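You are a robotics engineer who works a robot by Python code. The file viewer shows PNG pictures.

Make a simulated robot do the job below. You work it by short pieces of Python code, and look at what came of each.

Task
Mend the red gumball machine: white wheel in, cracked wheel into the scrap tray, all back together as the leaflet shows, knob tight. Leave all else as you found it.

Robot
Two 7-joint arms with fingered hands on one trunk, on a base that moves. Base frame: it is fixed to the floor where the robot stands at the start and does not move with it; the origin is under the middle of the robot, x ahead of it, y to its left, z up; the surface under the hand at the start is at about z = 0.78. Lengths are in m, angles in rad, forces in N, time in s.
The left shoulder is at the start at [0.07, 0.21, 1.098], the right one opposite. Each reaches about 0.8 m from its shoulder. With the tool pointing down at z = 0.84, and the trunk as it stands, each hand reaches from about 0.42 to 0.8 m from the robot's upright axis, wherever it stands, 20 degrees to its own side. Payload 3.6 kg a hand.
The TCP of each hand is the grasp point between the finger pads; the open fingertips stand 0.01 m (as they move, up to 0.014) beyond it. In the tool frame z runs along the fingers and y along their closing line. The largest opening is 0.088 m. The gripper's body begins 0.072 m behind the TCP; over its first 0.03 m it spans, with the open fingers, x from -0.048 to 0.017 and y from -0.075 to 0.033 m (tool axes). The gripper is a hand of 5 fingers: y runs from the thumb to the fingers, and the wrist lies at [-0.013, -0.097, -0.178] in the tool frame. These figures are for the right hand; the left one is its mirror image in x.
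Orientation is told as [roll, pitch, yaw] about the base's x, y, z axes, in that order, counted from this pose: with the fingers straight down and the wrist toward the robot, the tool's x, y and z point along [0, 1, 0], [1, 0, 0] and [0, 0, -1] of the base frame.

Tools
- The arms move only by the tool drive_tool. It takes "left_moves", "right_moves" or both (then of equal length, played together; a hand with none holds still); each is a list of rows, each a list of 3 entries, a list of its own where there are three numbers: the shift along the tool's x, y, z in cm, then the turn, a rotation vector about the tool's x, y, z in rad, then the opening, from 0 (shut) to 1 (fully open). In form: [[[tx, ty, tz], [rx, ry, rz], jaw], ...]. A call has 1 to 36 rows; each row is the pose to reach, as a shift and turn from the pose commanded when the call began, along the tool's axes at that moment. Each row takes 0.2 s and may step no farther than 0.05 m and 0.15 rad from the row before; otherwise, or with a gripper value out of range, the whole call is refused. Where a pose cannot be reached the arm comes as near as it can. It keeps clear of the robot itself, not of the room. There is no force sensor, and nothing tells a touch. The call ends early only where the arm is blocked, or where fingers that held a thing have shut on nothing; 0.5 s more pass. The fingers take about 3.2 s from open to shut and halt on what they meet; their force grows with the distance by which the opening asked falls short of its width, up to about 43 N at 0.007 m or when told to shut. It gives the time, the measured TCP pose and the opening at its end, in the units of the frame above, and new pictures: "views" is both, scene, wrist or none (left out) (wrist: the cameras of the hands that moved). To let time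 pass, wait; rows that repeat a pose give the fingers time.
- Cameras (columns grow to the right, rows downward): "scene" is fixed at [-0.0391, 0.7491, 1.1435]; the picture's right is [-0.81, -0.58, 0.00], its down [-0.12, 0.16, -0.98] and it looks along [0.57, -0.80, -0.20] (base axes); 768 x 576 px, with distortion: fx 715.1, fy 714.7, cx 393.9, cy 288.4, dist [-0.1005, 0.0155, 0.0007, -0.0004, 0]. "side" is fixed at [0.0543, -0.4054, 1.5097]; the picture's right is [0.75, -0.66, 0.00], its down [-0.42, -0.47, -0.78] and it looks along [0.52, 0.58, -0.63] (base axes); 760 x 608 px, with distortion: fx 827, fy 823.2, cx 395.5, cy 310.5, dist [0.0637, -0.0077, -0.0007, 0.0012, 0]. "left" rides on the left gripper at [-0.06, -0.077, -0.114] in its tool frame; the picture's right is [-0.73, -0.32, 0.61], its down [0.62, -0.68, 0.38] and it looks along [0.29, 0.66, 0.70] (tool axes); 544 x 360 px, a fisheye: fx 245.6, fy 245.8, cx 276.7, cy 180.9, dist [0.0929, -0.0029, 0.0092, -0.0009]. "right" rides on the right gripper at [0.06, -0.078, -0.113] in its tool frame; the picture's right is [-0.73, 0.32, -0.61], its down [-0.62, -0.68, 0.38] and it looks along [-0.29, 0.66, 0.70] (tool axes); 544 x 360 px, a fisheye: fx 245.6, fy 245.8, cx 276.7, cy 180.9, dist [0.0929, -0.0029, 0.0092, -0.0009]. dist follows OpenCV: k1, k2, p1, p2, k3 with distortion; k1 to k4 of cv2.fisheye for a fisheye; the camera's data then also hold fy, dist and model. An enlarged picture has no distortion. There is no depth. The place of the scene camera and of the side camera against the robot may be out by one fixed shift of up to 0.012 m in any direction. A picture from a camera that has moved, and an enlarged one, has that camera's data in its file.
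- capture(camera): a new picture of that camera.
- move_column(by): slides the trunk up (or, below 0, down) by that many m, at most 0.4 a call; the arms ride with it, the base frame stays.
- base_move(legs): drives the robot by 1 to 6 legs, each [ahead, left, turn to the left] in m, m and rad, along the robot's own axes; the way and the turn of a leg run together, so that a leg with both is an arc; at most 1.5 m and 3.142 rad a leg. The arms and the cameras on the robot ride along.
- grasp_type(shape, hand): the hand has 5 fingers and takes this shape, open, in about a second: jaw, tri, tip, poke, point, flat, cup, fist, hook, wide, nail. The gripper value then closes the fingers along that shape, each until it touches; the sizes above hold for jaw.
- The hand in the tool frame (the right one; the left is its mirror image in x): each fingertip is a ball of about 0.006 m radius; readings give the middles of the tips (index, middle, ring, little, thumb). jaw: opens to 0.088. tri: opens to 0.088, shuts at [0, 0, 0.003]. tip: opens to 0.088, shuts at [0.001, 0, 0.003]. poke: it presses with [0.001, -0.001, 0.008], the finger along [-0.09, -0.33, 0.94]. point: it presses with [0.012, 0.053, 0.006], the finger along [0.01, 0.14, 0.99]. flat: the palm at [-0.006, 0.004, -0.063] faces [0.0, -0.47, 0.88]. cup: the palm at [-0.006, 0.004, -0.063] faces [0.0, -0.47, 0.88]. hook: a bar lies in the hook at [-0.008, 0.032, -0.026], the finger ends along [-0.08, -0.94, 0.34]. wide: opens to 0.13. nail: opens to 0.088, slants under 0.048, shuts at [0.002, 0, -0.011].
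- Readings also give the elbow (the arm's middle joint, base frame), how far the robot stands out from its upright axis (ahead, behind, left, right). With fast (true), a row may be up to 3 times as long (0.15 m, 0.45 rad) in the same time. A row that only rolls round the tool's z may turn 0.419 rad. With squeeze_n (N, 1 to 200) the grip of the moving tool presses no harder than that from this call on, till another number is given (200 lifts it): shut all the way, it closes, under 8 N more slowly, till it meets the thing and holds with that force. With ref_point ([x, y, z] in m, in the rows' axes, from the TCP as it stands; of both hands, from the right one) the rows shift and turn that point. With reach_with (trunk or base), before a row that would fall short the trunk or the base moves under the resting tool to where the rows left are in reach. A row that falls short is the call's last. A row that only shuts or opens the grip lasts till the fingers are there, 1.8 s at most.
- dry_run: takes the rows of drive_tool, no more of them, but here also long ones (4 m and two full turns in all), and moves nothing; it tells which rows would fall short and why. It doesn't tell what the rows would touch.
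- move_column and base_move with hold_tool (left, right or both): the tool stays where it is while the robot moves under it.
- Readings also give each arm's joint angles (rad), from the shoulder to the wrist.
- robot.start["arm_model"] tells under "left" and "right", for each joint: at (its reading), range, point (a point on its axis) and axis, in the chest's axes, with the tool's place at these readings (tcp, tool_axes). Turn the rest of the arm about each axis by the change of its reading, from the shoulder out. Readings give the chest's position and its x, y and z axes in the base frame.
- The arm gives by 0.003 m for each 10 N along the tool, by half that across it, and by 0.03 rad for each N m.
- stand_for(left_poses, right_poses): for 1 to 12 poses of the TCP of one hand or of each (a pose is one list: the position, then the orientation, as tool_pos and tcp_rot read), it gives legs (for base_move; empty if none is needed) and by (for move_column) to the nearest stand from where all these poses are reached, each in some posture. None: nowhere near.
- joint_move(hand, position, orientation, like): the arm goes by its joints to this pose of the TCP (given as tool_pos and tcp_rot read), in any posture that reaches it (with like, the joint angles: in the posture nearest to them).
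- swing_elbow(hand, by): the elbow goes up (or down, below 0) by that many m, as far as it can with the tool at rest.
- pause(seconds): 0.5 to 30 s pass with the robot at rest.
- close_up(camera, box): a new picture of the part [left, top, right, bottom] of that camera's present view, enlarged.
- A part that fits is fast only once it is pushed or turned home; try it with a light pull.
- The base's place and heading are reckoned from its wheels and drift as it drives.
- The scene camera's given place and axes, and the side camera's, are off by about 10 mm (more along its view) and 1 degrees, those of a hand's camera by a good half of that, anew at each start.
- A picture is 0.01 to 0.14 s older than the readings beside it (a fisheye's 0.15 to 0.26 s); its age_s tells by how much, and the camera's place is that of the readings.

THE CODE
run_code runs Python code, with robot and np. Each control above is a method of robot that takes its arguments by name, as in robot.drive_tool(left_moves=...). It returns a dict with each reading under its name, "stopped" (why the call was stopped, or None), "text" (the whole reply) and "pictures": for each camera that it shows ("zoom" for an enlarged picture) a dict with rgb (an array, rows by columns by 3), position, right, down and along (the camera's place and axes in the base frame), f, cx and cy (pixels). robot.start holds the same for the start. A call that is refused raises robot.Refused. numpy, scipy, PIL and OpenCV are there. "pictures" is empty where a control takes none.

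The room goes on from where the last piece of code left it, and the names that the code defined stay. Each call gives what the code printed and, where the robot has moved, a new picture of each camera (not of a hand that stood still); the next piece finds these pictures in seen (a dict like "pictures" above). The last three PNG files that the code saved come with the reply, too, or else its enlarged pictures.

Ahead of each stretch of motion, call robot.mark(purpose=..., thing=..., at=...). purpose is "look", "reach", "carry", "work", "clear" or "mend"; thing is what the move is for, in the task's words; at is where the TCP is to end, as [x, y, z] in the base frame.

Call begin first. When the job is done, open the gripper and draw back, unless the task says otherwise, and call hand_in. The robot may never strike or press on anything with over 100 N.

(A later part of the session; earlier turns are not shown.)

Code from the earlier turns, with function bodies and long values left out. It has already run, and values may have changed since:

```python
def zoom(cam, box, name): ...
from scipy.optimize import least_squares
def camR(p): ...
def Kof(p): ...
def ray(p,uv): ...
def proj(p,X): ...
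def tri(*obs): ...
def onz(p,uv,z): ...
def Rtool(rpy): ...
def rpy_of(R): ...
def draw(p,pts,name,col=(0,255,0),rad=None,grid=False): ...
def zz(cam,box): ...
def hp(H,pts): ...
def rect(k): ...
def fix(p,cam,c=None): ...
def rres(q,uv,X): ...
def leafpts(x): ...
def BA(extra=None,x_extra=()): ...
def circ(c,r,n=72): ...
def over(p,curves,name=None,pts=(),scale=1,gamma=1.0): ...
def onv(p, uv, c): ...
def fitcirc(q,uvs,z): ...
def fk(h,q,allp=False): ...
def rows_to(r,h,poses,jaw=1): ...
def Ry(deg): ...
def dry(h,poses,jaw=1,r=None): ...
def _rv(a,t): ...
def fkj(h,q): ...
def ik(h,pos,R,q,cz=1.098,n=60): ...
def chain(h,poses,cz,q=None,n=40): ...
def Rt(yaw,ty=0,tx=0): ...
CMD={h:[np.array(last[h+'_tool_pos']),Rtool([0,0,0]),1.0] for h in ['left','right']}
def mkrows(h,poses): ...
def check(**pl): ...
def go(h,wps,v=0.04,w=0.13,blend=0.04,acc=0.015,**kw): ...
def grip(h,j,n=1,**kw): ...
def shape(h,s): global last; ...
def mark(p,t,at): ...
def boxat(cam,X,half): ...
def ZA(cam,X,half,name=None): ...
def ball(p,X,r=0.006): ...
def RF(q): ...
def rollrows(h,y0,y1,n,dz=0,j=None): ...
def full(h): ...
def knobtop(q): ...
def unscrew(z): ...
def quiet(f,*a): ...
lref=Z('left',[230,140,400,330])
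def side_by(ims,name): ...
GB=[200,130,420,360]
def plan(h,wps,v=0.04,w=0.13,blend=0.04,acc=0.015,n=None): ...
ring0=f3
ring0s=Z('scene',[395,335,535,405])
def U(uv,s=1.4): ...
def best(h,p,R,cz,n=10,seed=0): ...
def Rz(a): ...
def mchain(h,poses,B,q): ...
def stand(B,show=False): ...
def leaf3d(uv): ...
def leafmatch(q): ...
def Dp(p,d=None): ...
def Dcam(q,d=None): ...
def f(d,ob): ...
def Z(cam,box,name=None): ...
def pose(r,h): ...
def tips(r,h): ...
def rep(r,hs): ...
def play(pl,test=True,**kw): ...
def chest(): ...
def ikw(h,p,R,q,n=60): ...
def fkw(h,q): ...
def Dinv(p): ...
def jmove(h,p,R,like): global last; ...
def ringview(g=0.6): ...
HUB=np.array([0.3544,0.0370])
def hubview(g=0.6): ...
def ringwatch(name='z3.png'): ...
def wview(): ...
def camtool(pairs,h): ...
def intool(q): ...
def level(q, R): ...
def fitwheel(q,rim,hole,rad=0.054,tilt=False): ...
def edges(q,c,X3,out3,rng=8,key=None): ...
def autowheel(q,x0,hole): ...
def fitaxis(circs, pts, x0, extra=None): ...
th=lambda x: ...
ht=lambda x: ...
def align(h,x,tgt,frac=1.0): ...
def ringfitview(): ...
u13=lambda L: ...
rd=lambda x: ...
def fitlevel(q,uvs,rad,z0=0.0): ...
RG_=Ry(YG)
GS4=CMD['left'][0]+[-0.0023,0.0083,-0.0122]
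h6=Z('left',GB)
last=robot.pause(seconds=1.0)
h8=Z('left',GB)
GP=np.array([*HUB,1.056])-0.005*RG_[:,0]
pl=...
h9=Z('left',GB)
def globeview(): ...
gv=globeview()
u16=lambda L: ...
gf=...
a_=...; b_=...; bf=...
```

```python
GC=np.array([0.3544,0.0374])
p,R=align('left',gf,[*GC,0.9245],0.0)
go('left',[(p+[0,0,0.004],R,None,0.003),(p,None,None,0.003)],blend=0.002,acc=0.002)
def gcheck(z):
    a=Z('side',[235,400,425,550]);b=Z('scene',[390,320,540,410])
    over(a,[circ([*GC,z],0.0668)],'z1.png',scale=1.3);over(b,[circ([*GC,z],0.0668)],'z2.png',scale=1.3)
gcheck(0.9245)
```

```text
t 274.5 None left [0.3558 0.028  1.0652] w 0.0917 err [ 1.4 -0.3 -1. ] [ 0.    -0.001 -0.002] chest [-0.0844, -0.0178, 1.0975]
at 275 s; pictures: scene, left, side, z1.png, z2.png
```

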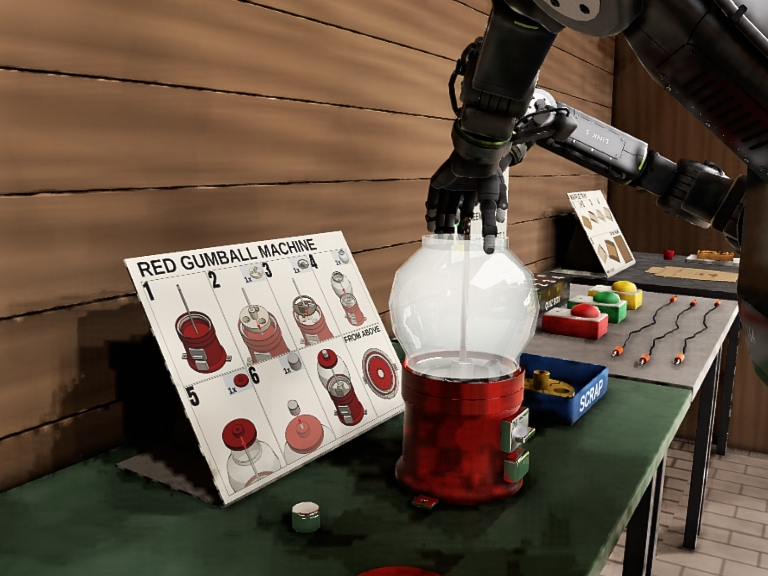

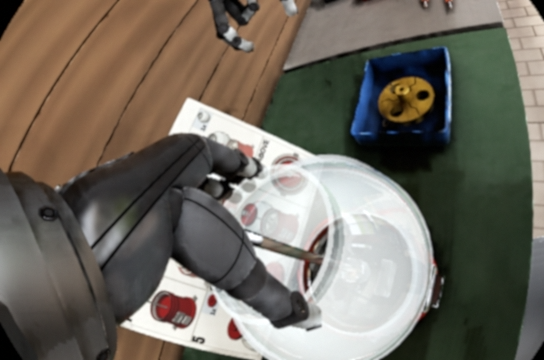

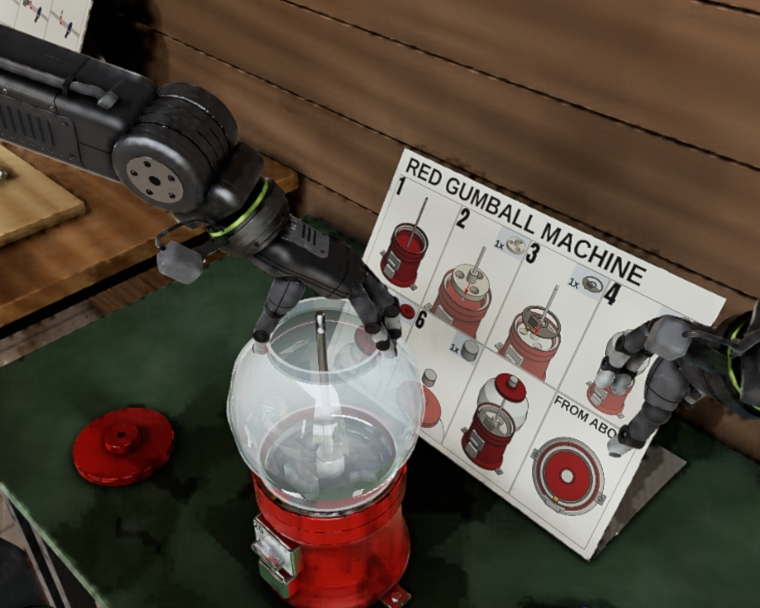

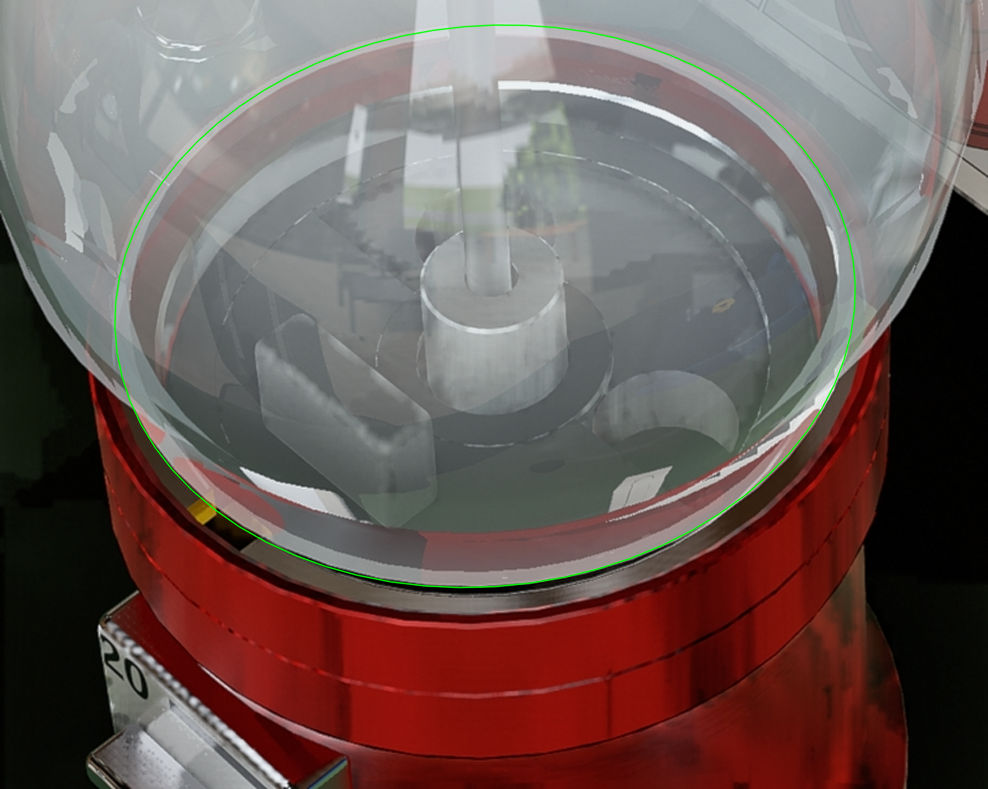

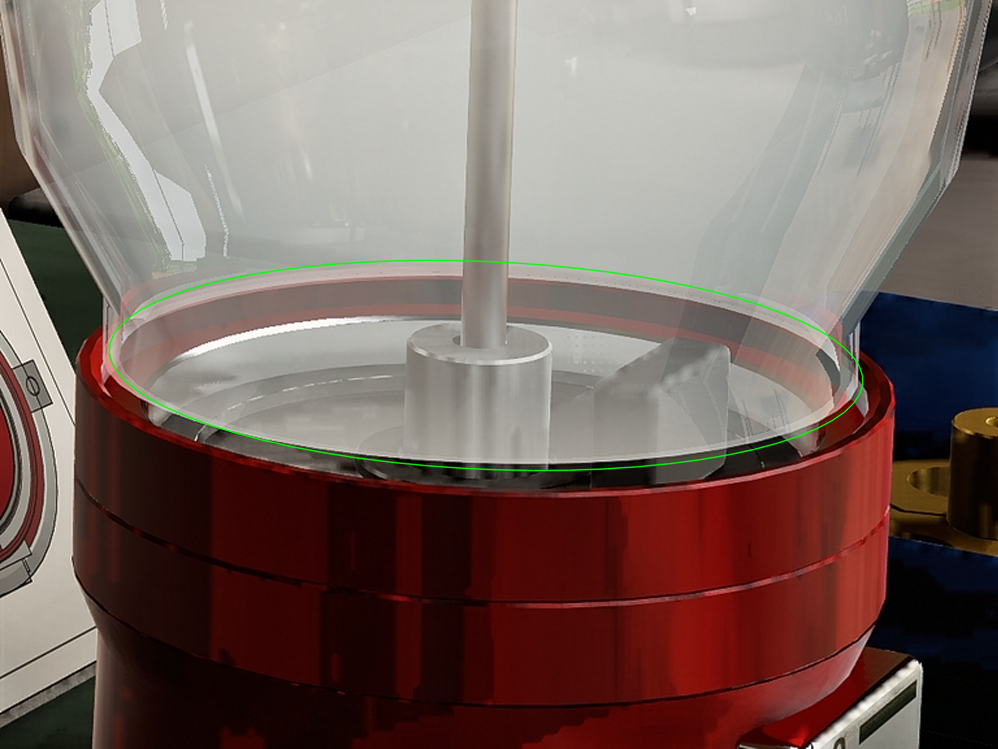

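```python
go('left',[(CMD['left'][0]+[-0.0012,0.0002,-0.0095],None,None)],v=0.004)
gcheck(0.9153)
q=Z('scene',[400,160,540,275]);over(q,[circ([*GC,1.0645],0.0497)],'z3.png')
```

```text
t 275.5 None left [0.353  0.0268 1.0574] w 0.0917 err [-0.2 -1.6  0.7] [-0.004 -0.003  0.   ] chest [-0.085, -0.0177, 1.0975]
at 275 s; pictures: scene, left, side, z1.png, z2.png, z3.png
```

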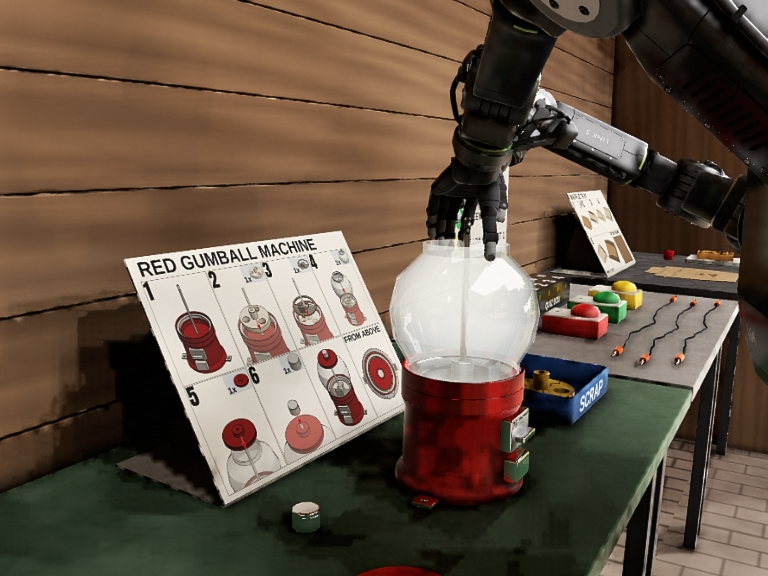

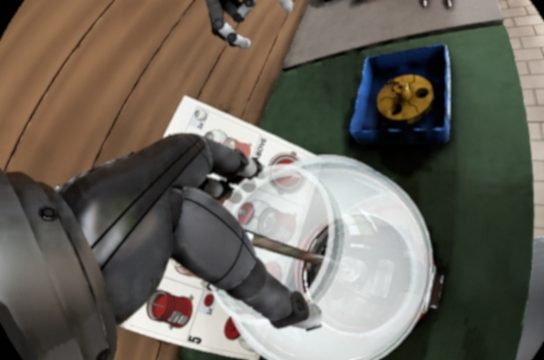

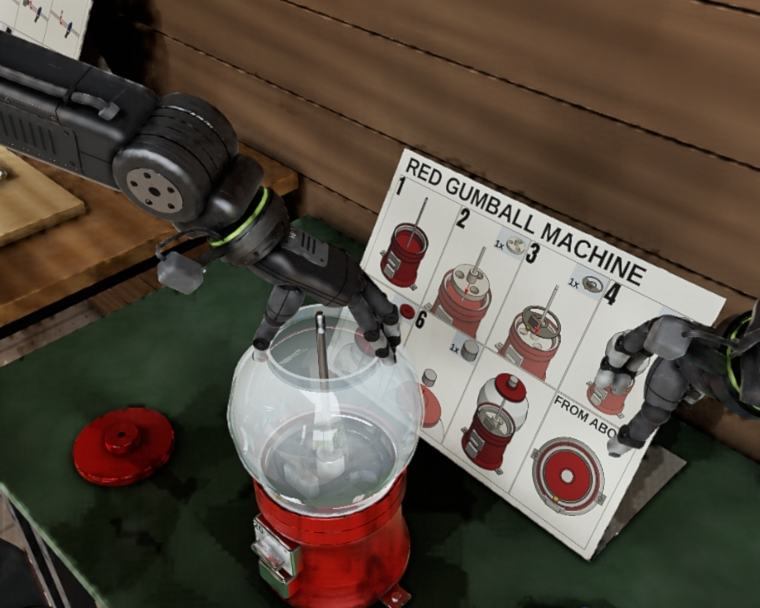

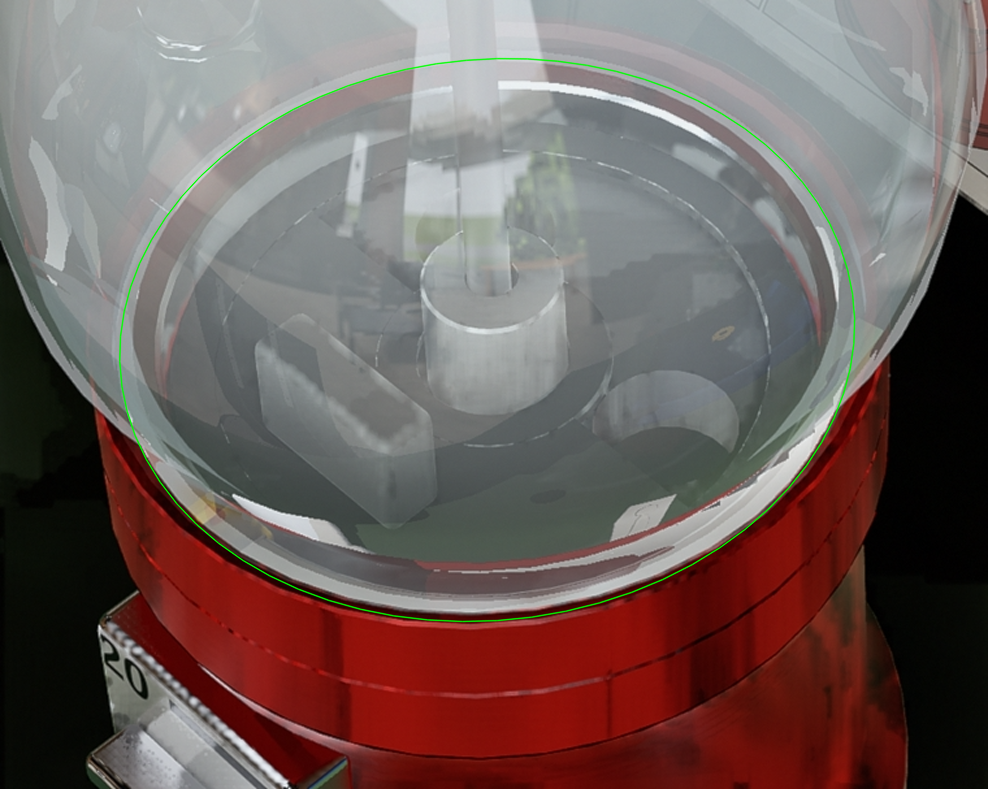

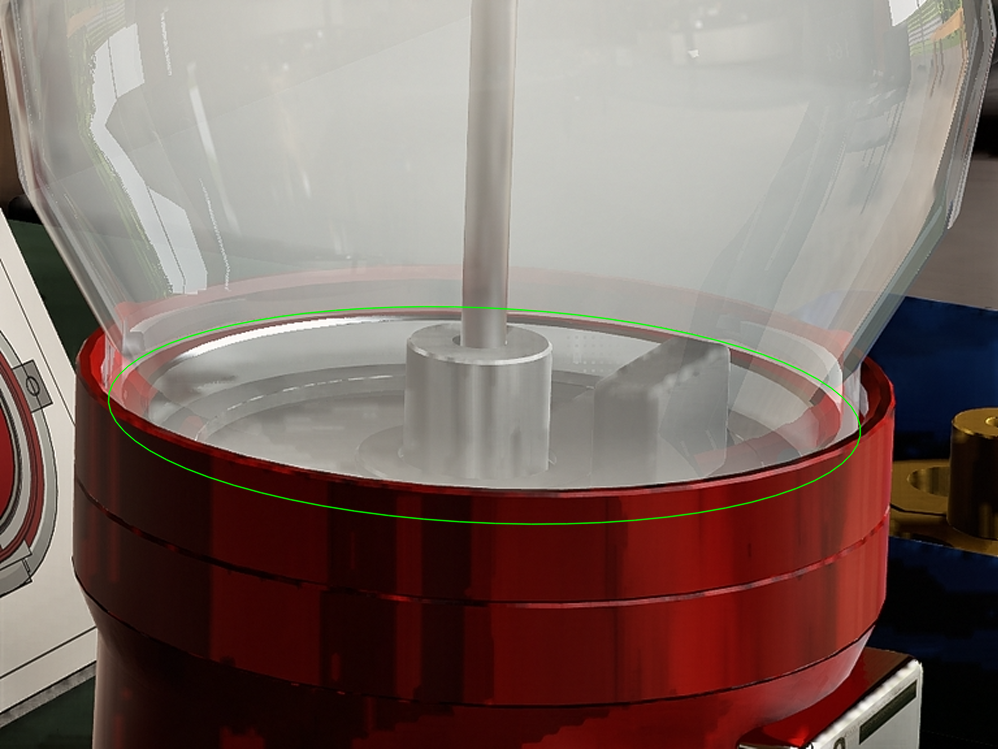

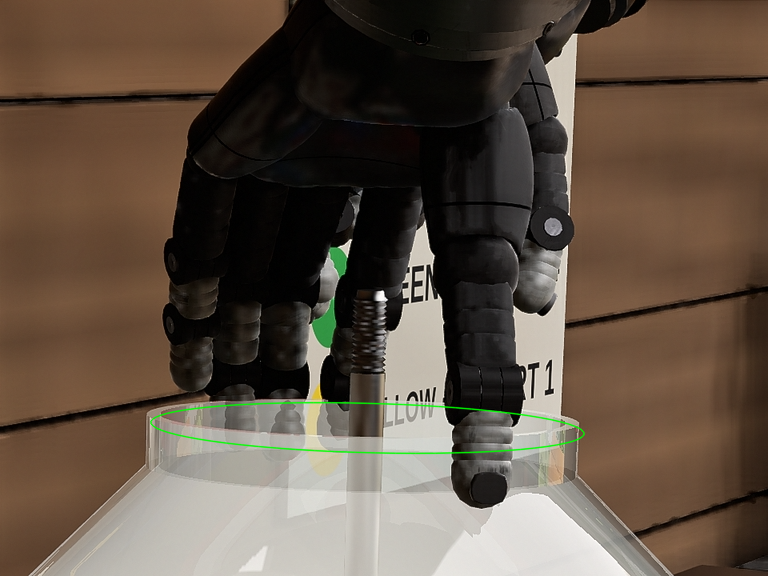

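```python
go('left',[(CMD['left'][0]+[-0.0018,0.003,-0.0018],None,None)],v=0.003)
mark('clear','globe',GP+[0,0,0.08])
grip('left',0.93)
q=Z('scene',[400,160,540,275]);over(q,[circ([*GC,1.0645],0.0497)],'z3.png')
q2=Z('side',[235,255,410,405]);over(q2,[circ([*GC,1.0645],0.0497)],'z2.png')
LID=np.array([0.2564,0.3072]);YL=0
print(check(left=[(GP+[0,0,0.08],RG_,1),(np.array([0.28,0.28,1.12]),Ry(YL),1),(np.array([*LID,0.80]),Ry(YL),1),(np.array([0.28,0.28,1.12]),Ry(YL),1),(GP+[0,0,0.08],Ry(-30),1)]))
q3=Z('side',[60,380,190,500]);over(q3,[circ([*LID,0.8029],0.019),circ([*LID,0.8029],0.0048),circ([*LID,0.7904],0.0558)],'z1.png')
```

```text
t 276.3 None left [0.3524 0.0299 1.0581] w 0.092 err [ 1.  -1.5  3.2] [-0.009 -0.014 -0.002] chest [-0.0859, -0.0178, 1.0978]
t 277.9 None left [0.3519 0.0298 1.0553] w 0.121 err [ 0.5 -1.6  0.4] [-0.001 -0.001  0.001] chest [-0.0843, -0.0181, 1.0973]
True
at 278 s; pictures: scene, left, side, z3.png, z2.png, z1.png
```

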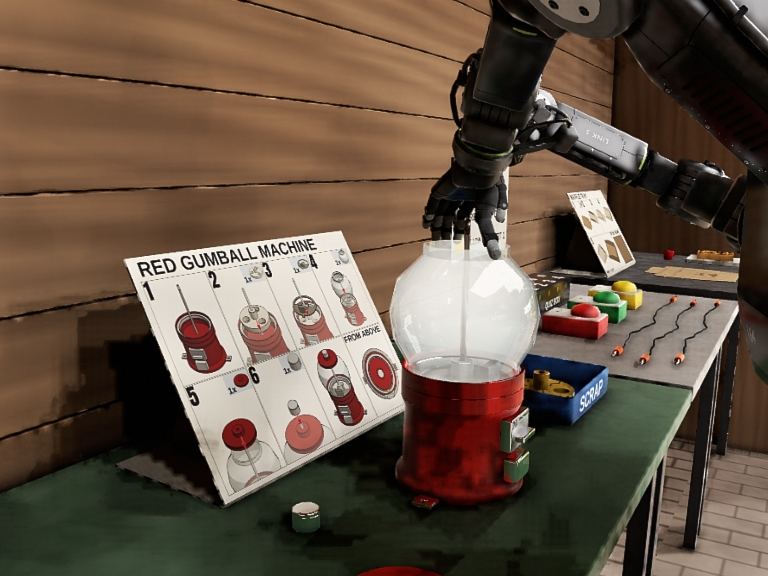

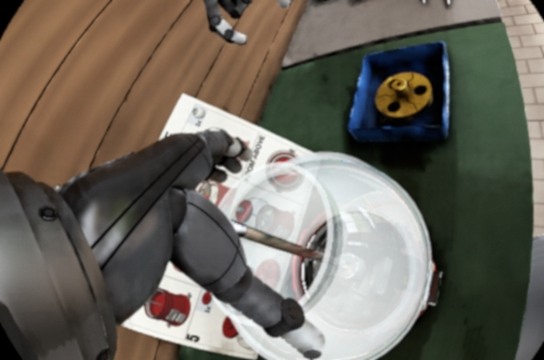

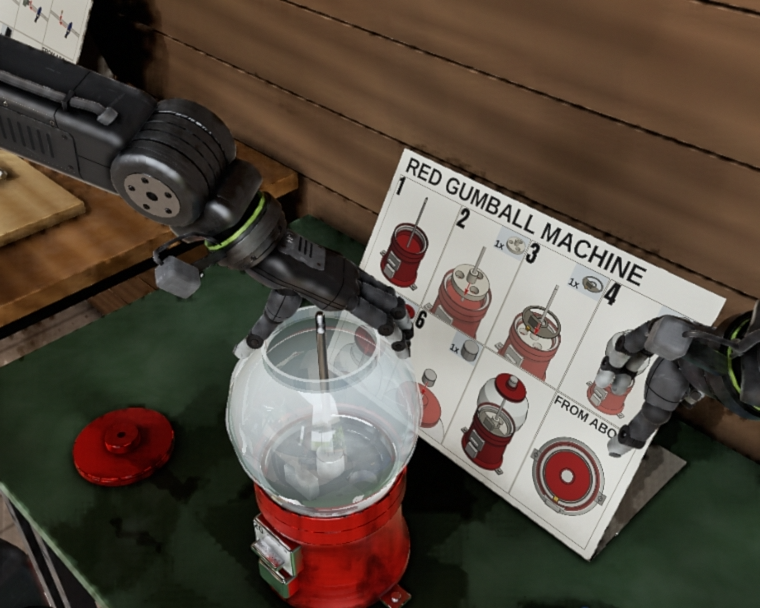

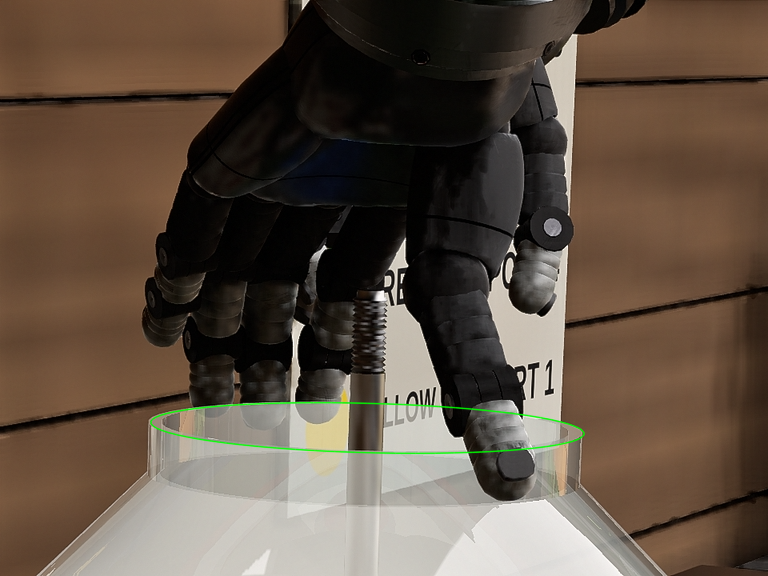

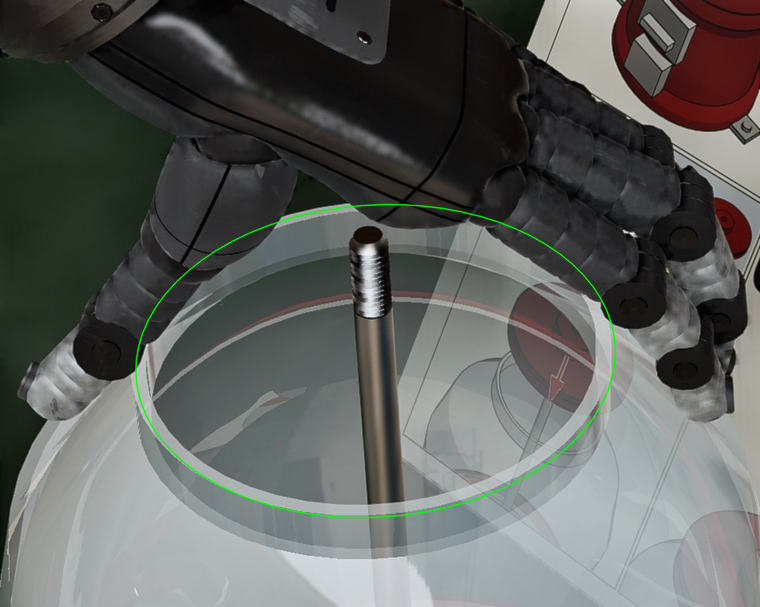

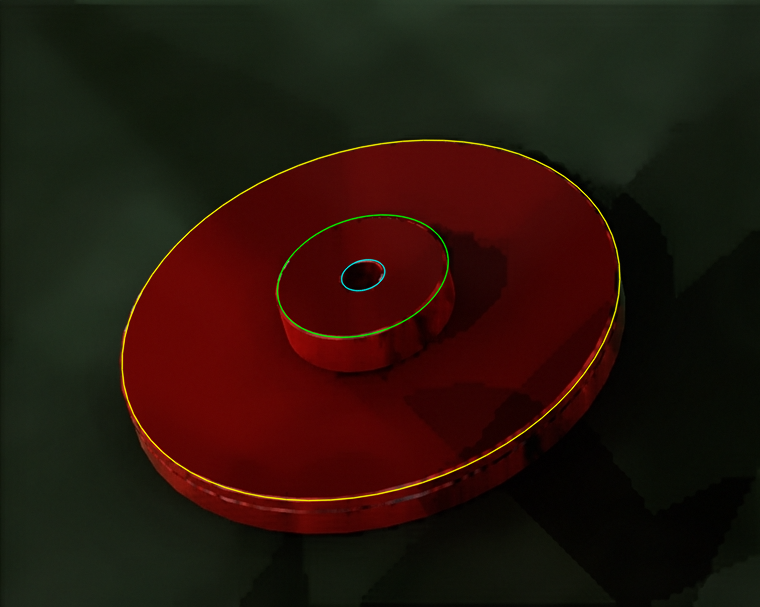

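```python
LQ=np.array([*LID,0.8005]);YL=-5
mark('reach','lid',LQ)
p=CMD['left'][0]
go('left',[(p+[0,0,0.095],None,None,0.025),([0.275,0.27,1.12],Ry(-12),0.75),(LQ+[0,0,0.12],Ry(YL),0.66),(LQ+[0,0,0.035],None,None,0.03)],blend=[0.03,0.08,0.03])
shape('left','tri');full('left')
LB=[230,140,400,330];l1=Z('left',LB);side_by([over(q,[],scale=1.6,gamma=0.6) for q in (lref,l1)],'z1.png')
q3=Z('side',[55,350,195,500]);over(q3,[ball(q3,X) for X in tips(last,'left')[[0,1,4]]],'z2.png',gamma=0.6)
```

```text
t 282.5 None left [0.2562 0.3059 0.8356] w 0.0813 err [-0.2 -1.3  0.1] [-0.004  0.001 -0.002] chest [-0.0852, -0.0173, 1.0977]
t 283.4 None left [0.2558 0.306  0.8353] w 0.0855 err [-0.6 -1.2 -0.2] [-0.004  0.001 -0.002] chest [-0.0852, -0.0173, 1.0977]
 q [1.81, 1.105, -2.168, 2.302, 0.794, -0.801, 1.07] elbow [-0.0496, 0.5051, 1.1191] 
 tips [[-0.0077, 0.0493, 0.0011], [0.0068, 0.0505, 0.0034], [0.0208, -0.0073, -0.0427], [0.0303, -0.0077, -0.0474], [0.0004, -0.0498, 0.0011]] [-0.0866, -0.0183, 0.378]
at 283 s; pictures: scene, left, side, z1.png, z2.png
```

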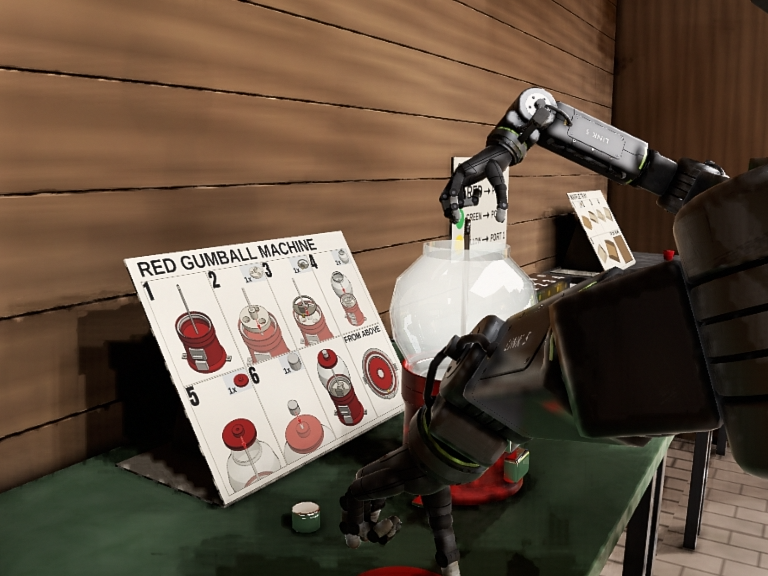

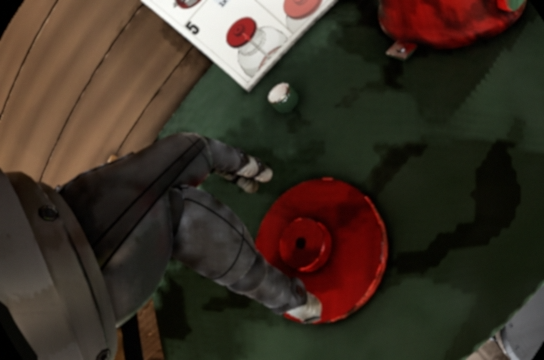

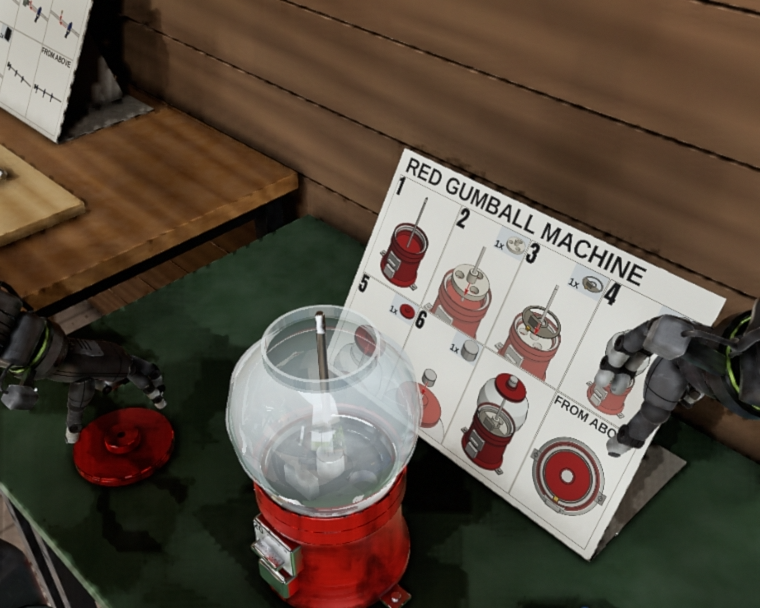

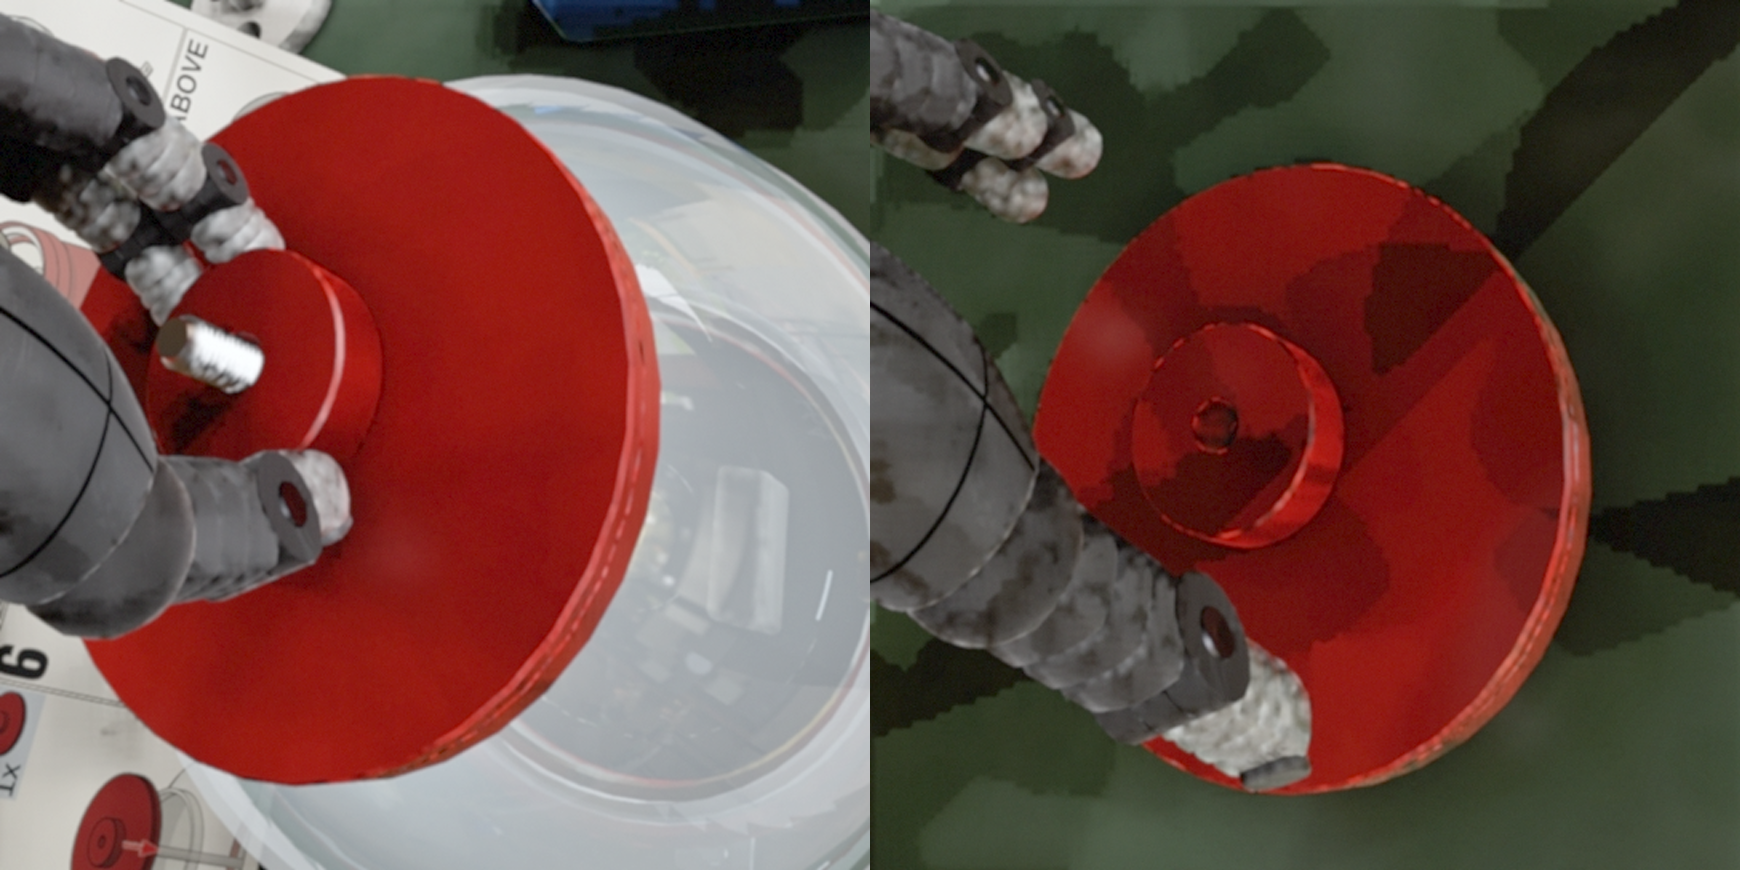

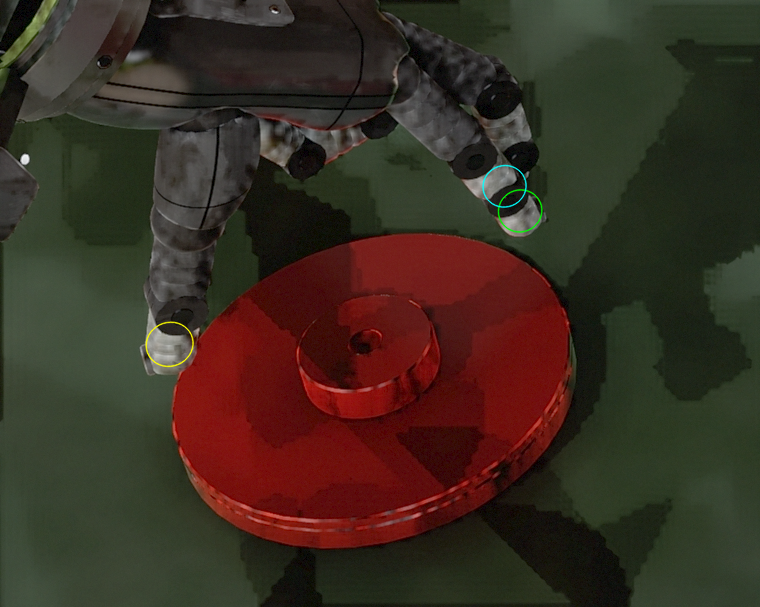

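```python
def fitlid(q,rim,hole):
    c=level(q,Ry(0))
    so=least_squares(lambda x:np.r_[[np.linalg.norm(onz(c,uv,x[2])[:2]-x[:2])-0.0553 for uv in rim],2*np.array(rres(c,hole,x+[0,0,0.0125]))],[0,0,-0.02]);return so.x,np.abs(so.fun).max()
lA=fitlid(lref,u16([(400,77),(490,105),(570,180),(615,290),(626,420),(600,540),(530,665),(430,750),(300,783),(180,750),(90,650),(220,135),(300,90),(100,268)]),U((238,363),1.6))
lB=fitlid(l1,u16([(p[0]-870,p[1]) for p in [(1310,164),(1420,190),(1510,268),(1558,390),(1560,520),(1520,645),(1440,735),(1330,785),(1180,765),(1035,425),(1080,305),(1180,205)]]),U((1215-870,425),1.6))
print(lA,lB)
d=Rz(np.radians(YL))@(lB[0]-lA[0]-[0,0.001,0.0003]);LQ=CMD['left'][0]+d;print(d,LQ)
assert lA[1]<0.002 and lB[1]<0.002 and abs(LQ[2]-0.801)<0.003 and np.linalg.norm(LQ[:2]-LID)<0.005
go('left',[(LQ+[0,0,0.008],None,0.62),(LQ,None,0.57)],v=0.008)
grip('left',0.0,squeeze_n=9);full('left')
l2=Z('left',LB);side_by([over(q,[],gamma=0.6) for q in (lref,l2)],'z1.png')
q3=Z('side',[75,385,175,475]);over(q3,[],'z2.png',gamma=0.6)
```

```text
(array([ 0.0033,  0.0004, -0.0131]), np.float64(0.0008082927123621367)) (array([ 0.0016,  0.0023, -0.0459]), np.float64(0.0004434235456271113))
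[-0.0016  0.0011 -0.0331] [0.2548 0.3083 0.8024]
t 285.4 None left [0.2533 0.3071 0.8023] w 0.0492 err [-1.5 -1.2 -0.1] [-0.002  0.001 -0.002] chest [-0.0852, -0.0173, 1.0977]
t 287.2 None left [0.254  0.308  0.8026] w 0.0309 err [-0.8 -0.3  0.2] [-0.004  0.001 -0.002] chest [-0.0851, -0.0172, 1.0977]
 q [1.7, 1.089, -2.166, 2.26, 0.667, -0.764, 1.122] elbow [-0.0439, 0.5092, 1.1016] 
 tips [[-0.0079, 0.0194, 0.0033], [0.0072, 0.0206, 0.0028], [0.0206, -0.0065, -0.0512], [0.0298, -0.0061, -0.0567], [-0.0001, -0.0217, 0.0014]] [-0.0866, -0.0183, 0.378]
at 287 s; pictures: scene, left, side, z1.png, z2.png
```

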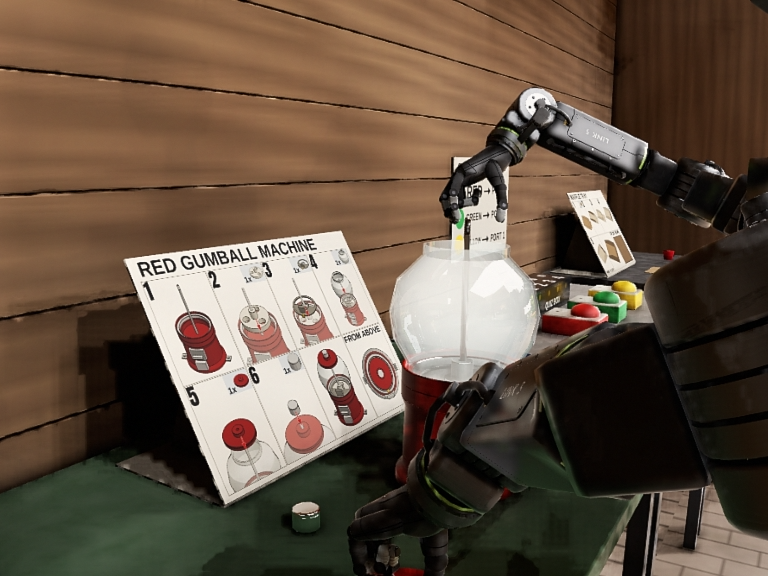

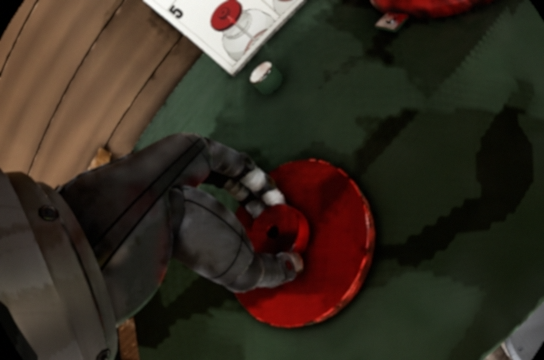

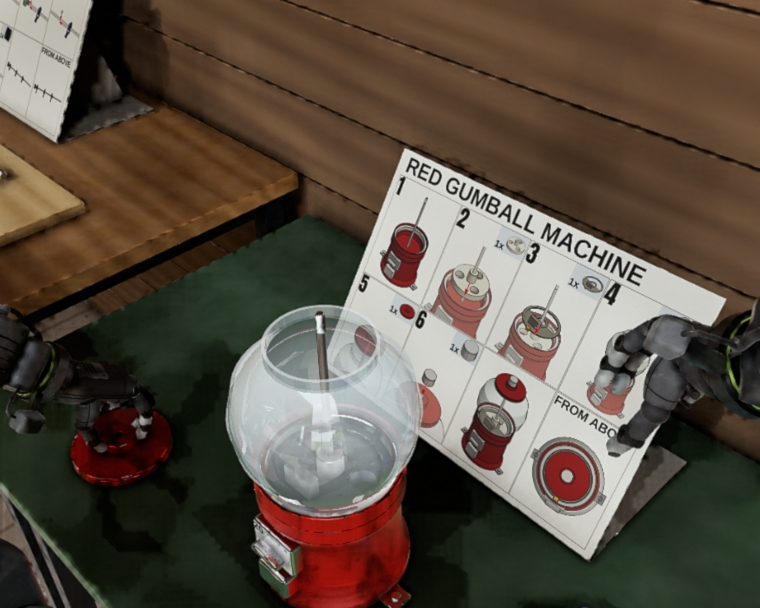

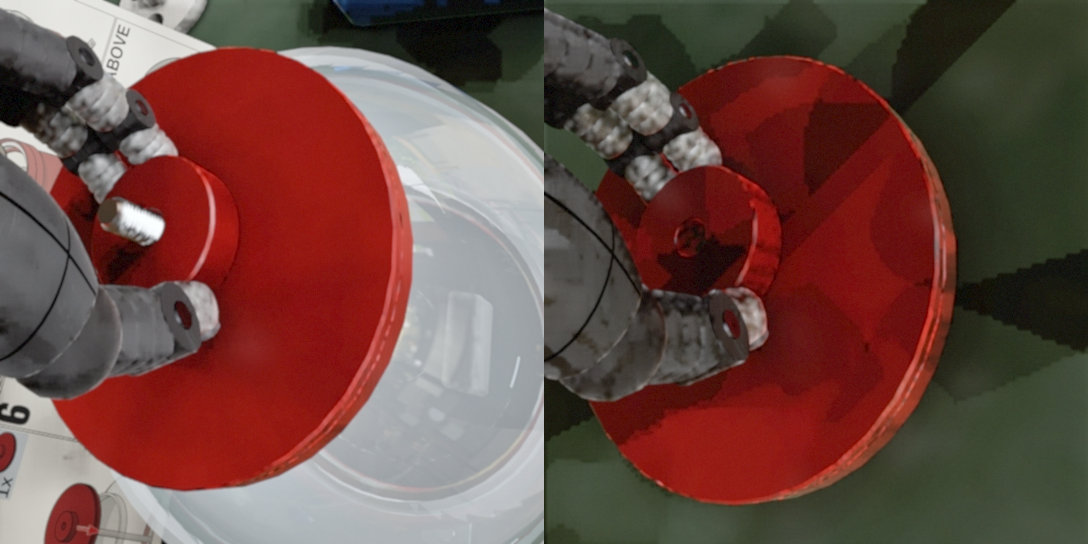

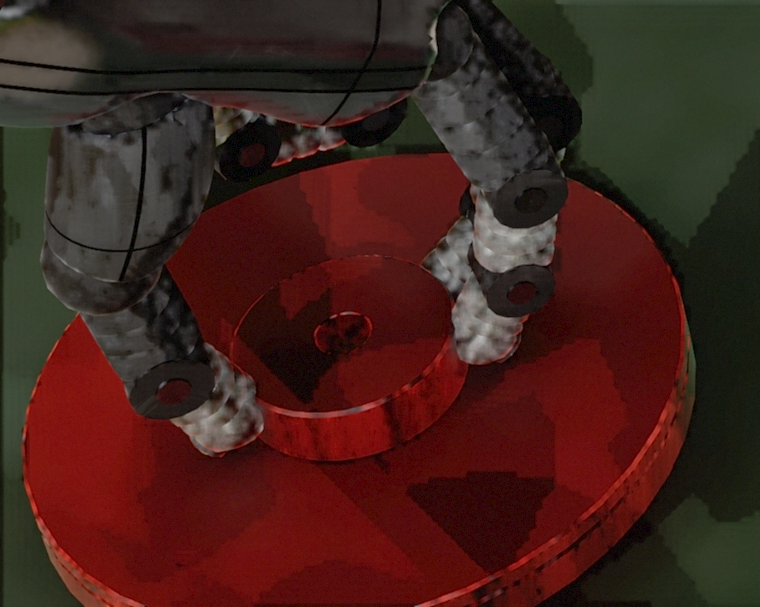

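```python
print(CMD['left'], last.keys())
a=Z('left',LB); b=ZA('scene',np.array([0.254,0.308,0.80]),0.09); c=Z('left',[100,40,500,360])
side_by([lref['rgb'],a['rgb']],'a.png')
```

```text
[array([0.2548, 0.3083, 0.8024]), array([[ 0.0872,  0.9962,  0.    ],
       [ 0.9962, -0.0872,  0.    ],
       [ 0.    ,  0.    , -1.    ]]), 0.0] dict_keys(['stopped', 'text', 'time_s', 'left_tool_pos', 'left_tcp_rot', 'left_grip_width', 'left_shape', 'left_fingertips', 'left_joint angles', 'left_elbow', 'right_tool_pos', 'right_tcp_rot', 'right_grip_width', 'right_shape', 'right_fingertips', 'right_joint angles', 'right_elbow', "left joints allow a turn about the tool's z of", 'trunk travel left (down, up)', 'robot x, y, heading', 'stands out', 'chest position', 'chest axes', 'pictures'])
at 287 s; pictures: a.png
```

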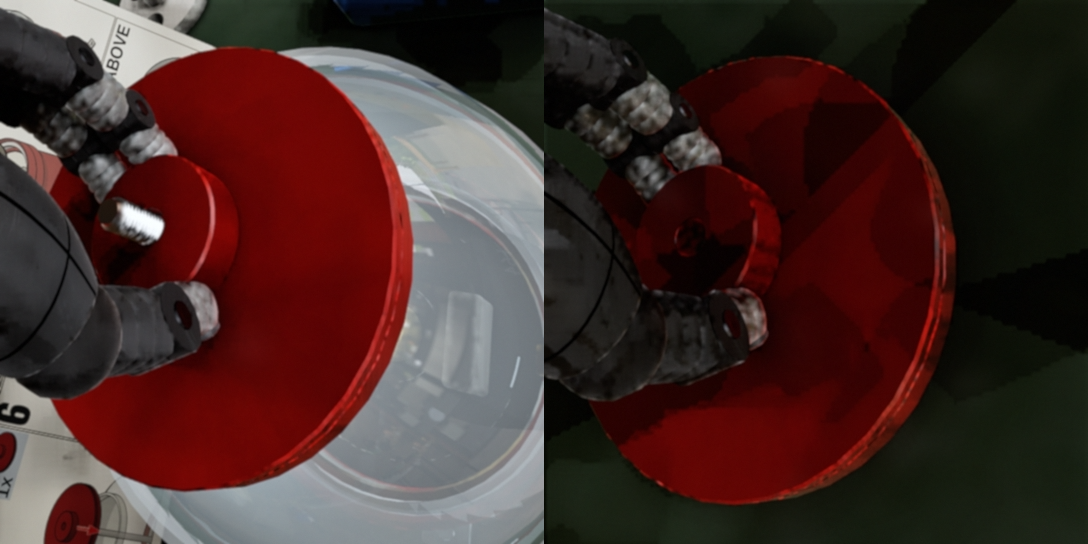

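```python
print(last['text'])
print(tips(last,'left'))
a=ZA('side',np.array([0.254,0.308,0.80]),0.07,'a.png'); b=ZA('scene',np.array([0.254,0.308,0.80]),0.09,'b.png'); c=Z('left',[235,165,325,275]); over(c,[],'c.png',gamma=0.6,scale=1.5)
```

```text
time_s: 287.2
left_tool_pos: [0.2523, 0.309, 0.8026]
left_tcp_rot: [-0.004, 0.001, -0.084]
left_grip_width: 0.0309
left_shape: tri
left_fingertips: [[-0.0079, 0.0194, 0.0033], [0.0072, 0.0206, 0.0028], [0.0206, -0.0065, -0.0512], [0.0298, -0.0061, -0.0567], [-0.0001, -0.0217, 0.0014]]
left_joint angles: [1.7, 1.089, -2.166, 2.26, 0.667, -0.764, 1.122]
left_elbow: [-0.0439, 0.5092, 1.1016]
right_tool_pos: [0.4612, -0.1787, 1.0807]
right_tcp_rot: [0.443, -0.001, 0.704]
right_grip_width: 0.0518
right_shape: tri
right_fingertips: [[0.0073, 0.0319, 0.0027], [-0.0082, 0.0321, 0.0034], [-0.0206, -0.0062, -0.0457], [-0.0296, -0.0067, -0.0518], [0.0, -0.0332, 0.002]]
right_joint angles: [2.012, 1.489, -1.599, 1.751, -1.068, 1.304, -3.004]
right_elbow: [0.2117, -0.4519, 1.1223]
left joints allow a turn about the tool's z of: [0.349, -2.094]
trunk travel left (down, up): [-0.634, 0.306]
robot x, y, heading: [-0.0866, -0.0183, 0.378]
stands out: [0.514, 0.267, 0.542, 0.573]
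chest position: [-0.0851, -0.0172, 1.0977]
chest axes: [[0.9294, 0.3692, -0.0022], [-0.3692, 0.9294, 0.0005], [0.0022, 0.0004, 1.0]]
[[0.2726 0.2984 0.7993]
 [0.2751 0.3133 0.7998]
 [0.2494 0.3292 0.8537]
 [0.2506 0.3384 0.8592]
 [0.2323 0.3098 0.8012]]
at 287 s; pictures: a.png, b.png, c.png
```

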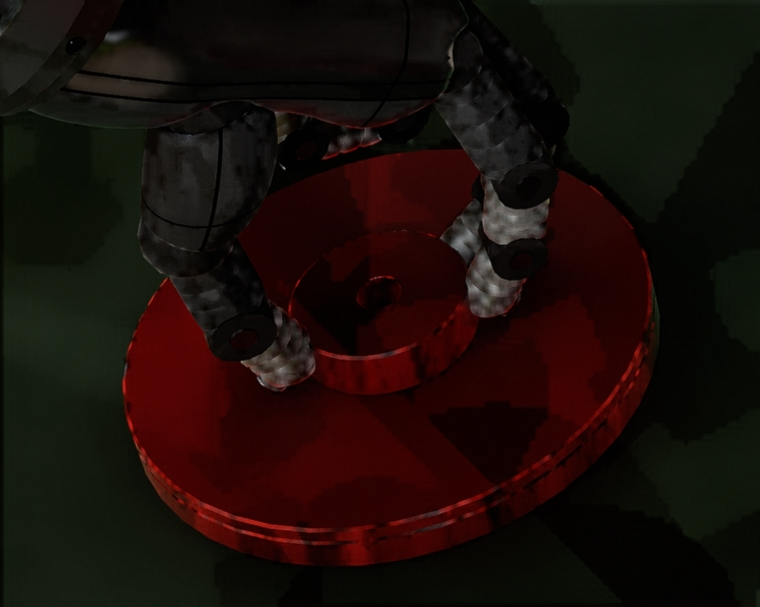

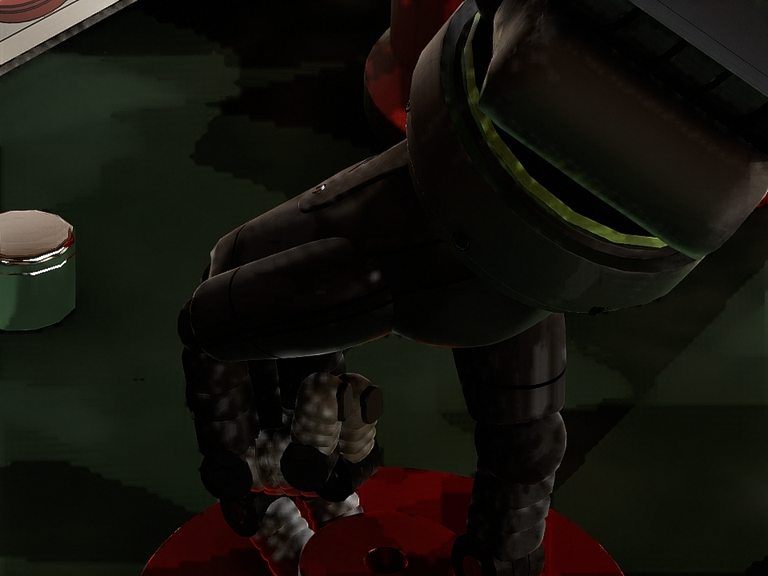

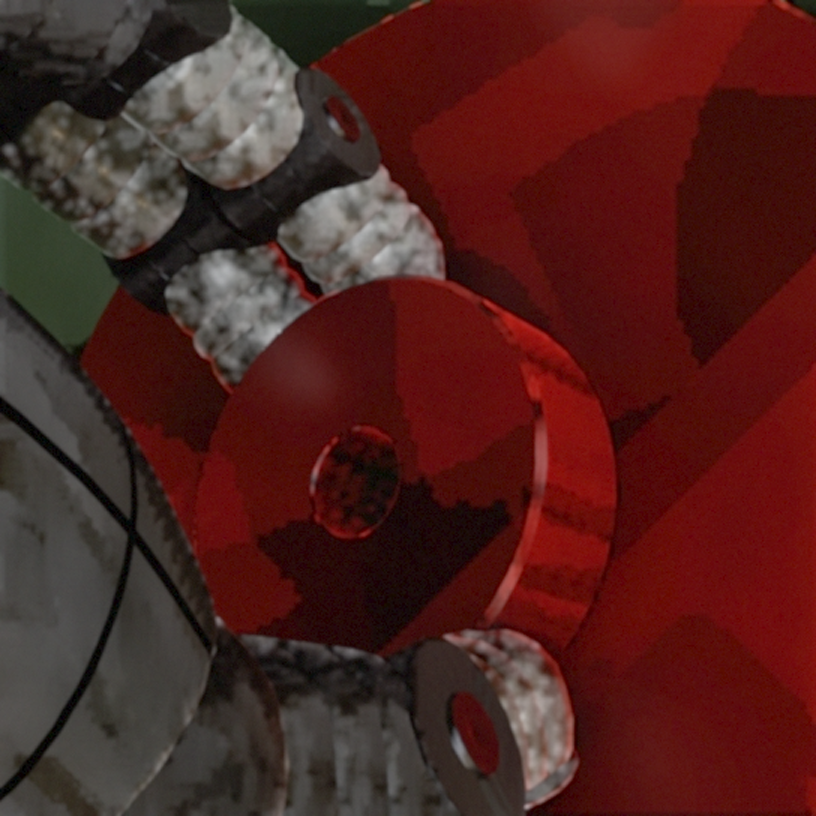

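```python
H=tri((a,(379,292)),(b,(386,560)),(c,U((355,482),1.5)));print(H)
Hc=H[0] if isinstance(H,tuple) else H
T=tips(last,'left')
for q,n in((a,'a.png'),(b,'b.png'),(c,'c.png')):
    over(q,[circ(Hc,0.019),circ(Hc-[0,0,0.0125],0.019),circ(Hc-[0,0,0.0125],0.0553),ball(q,T[0]),ball(q,T[1]),ball(q,T[4])],n,gamma=0.6,scale=1.3)
```

```text
(array([0.2537, 0.3089, 0.8042]), [0.0011, 0.0005, 0.0012])
at 287 s; pictures: a.png, b.png, c.png
```

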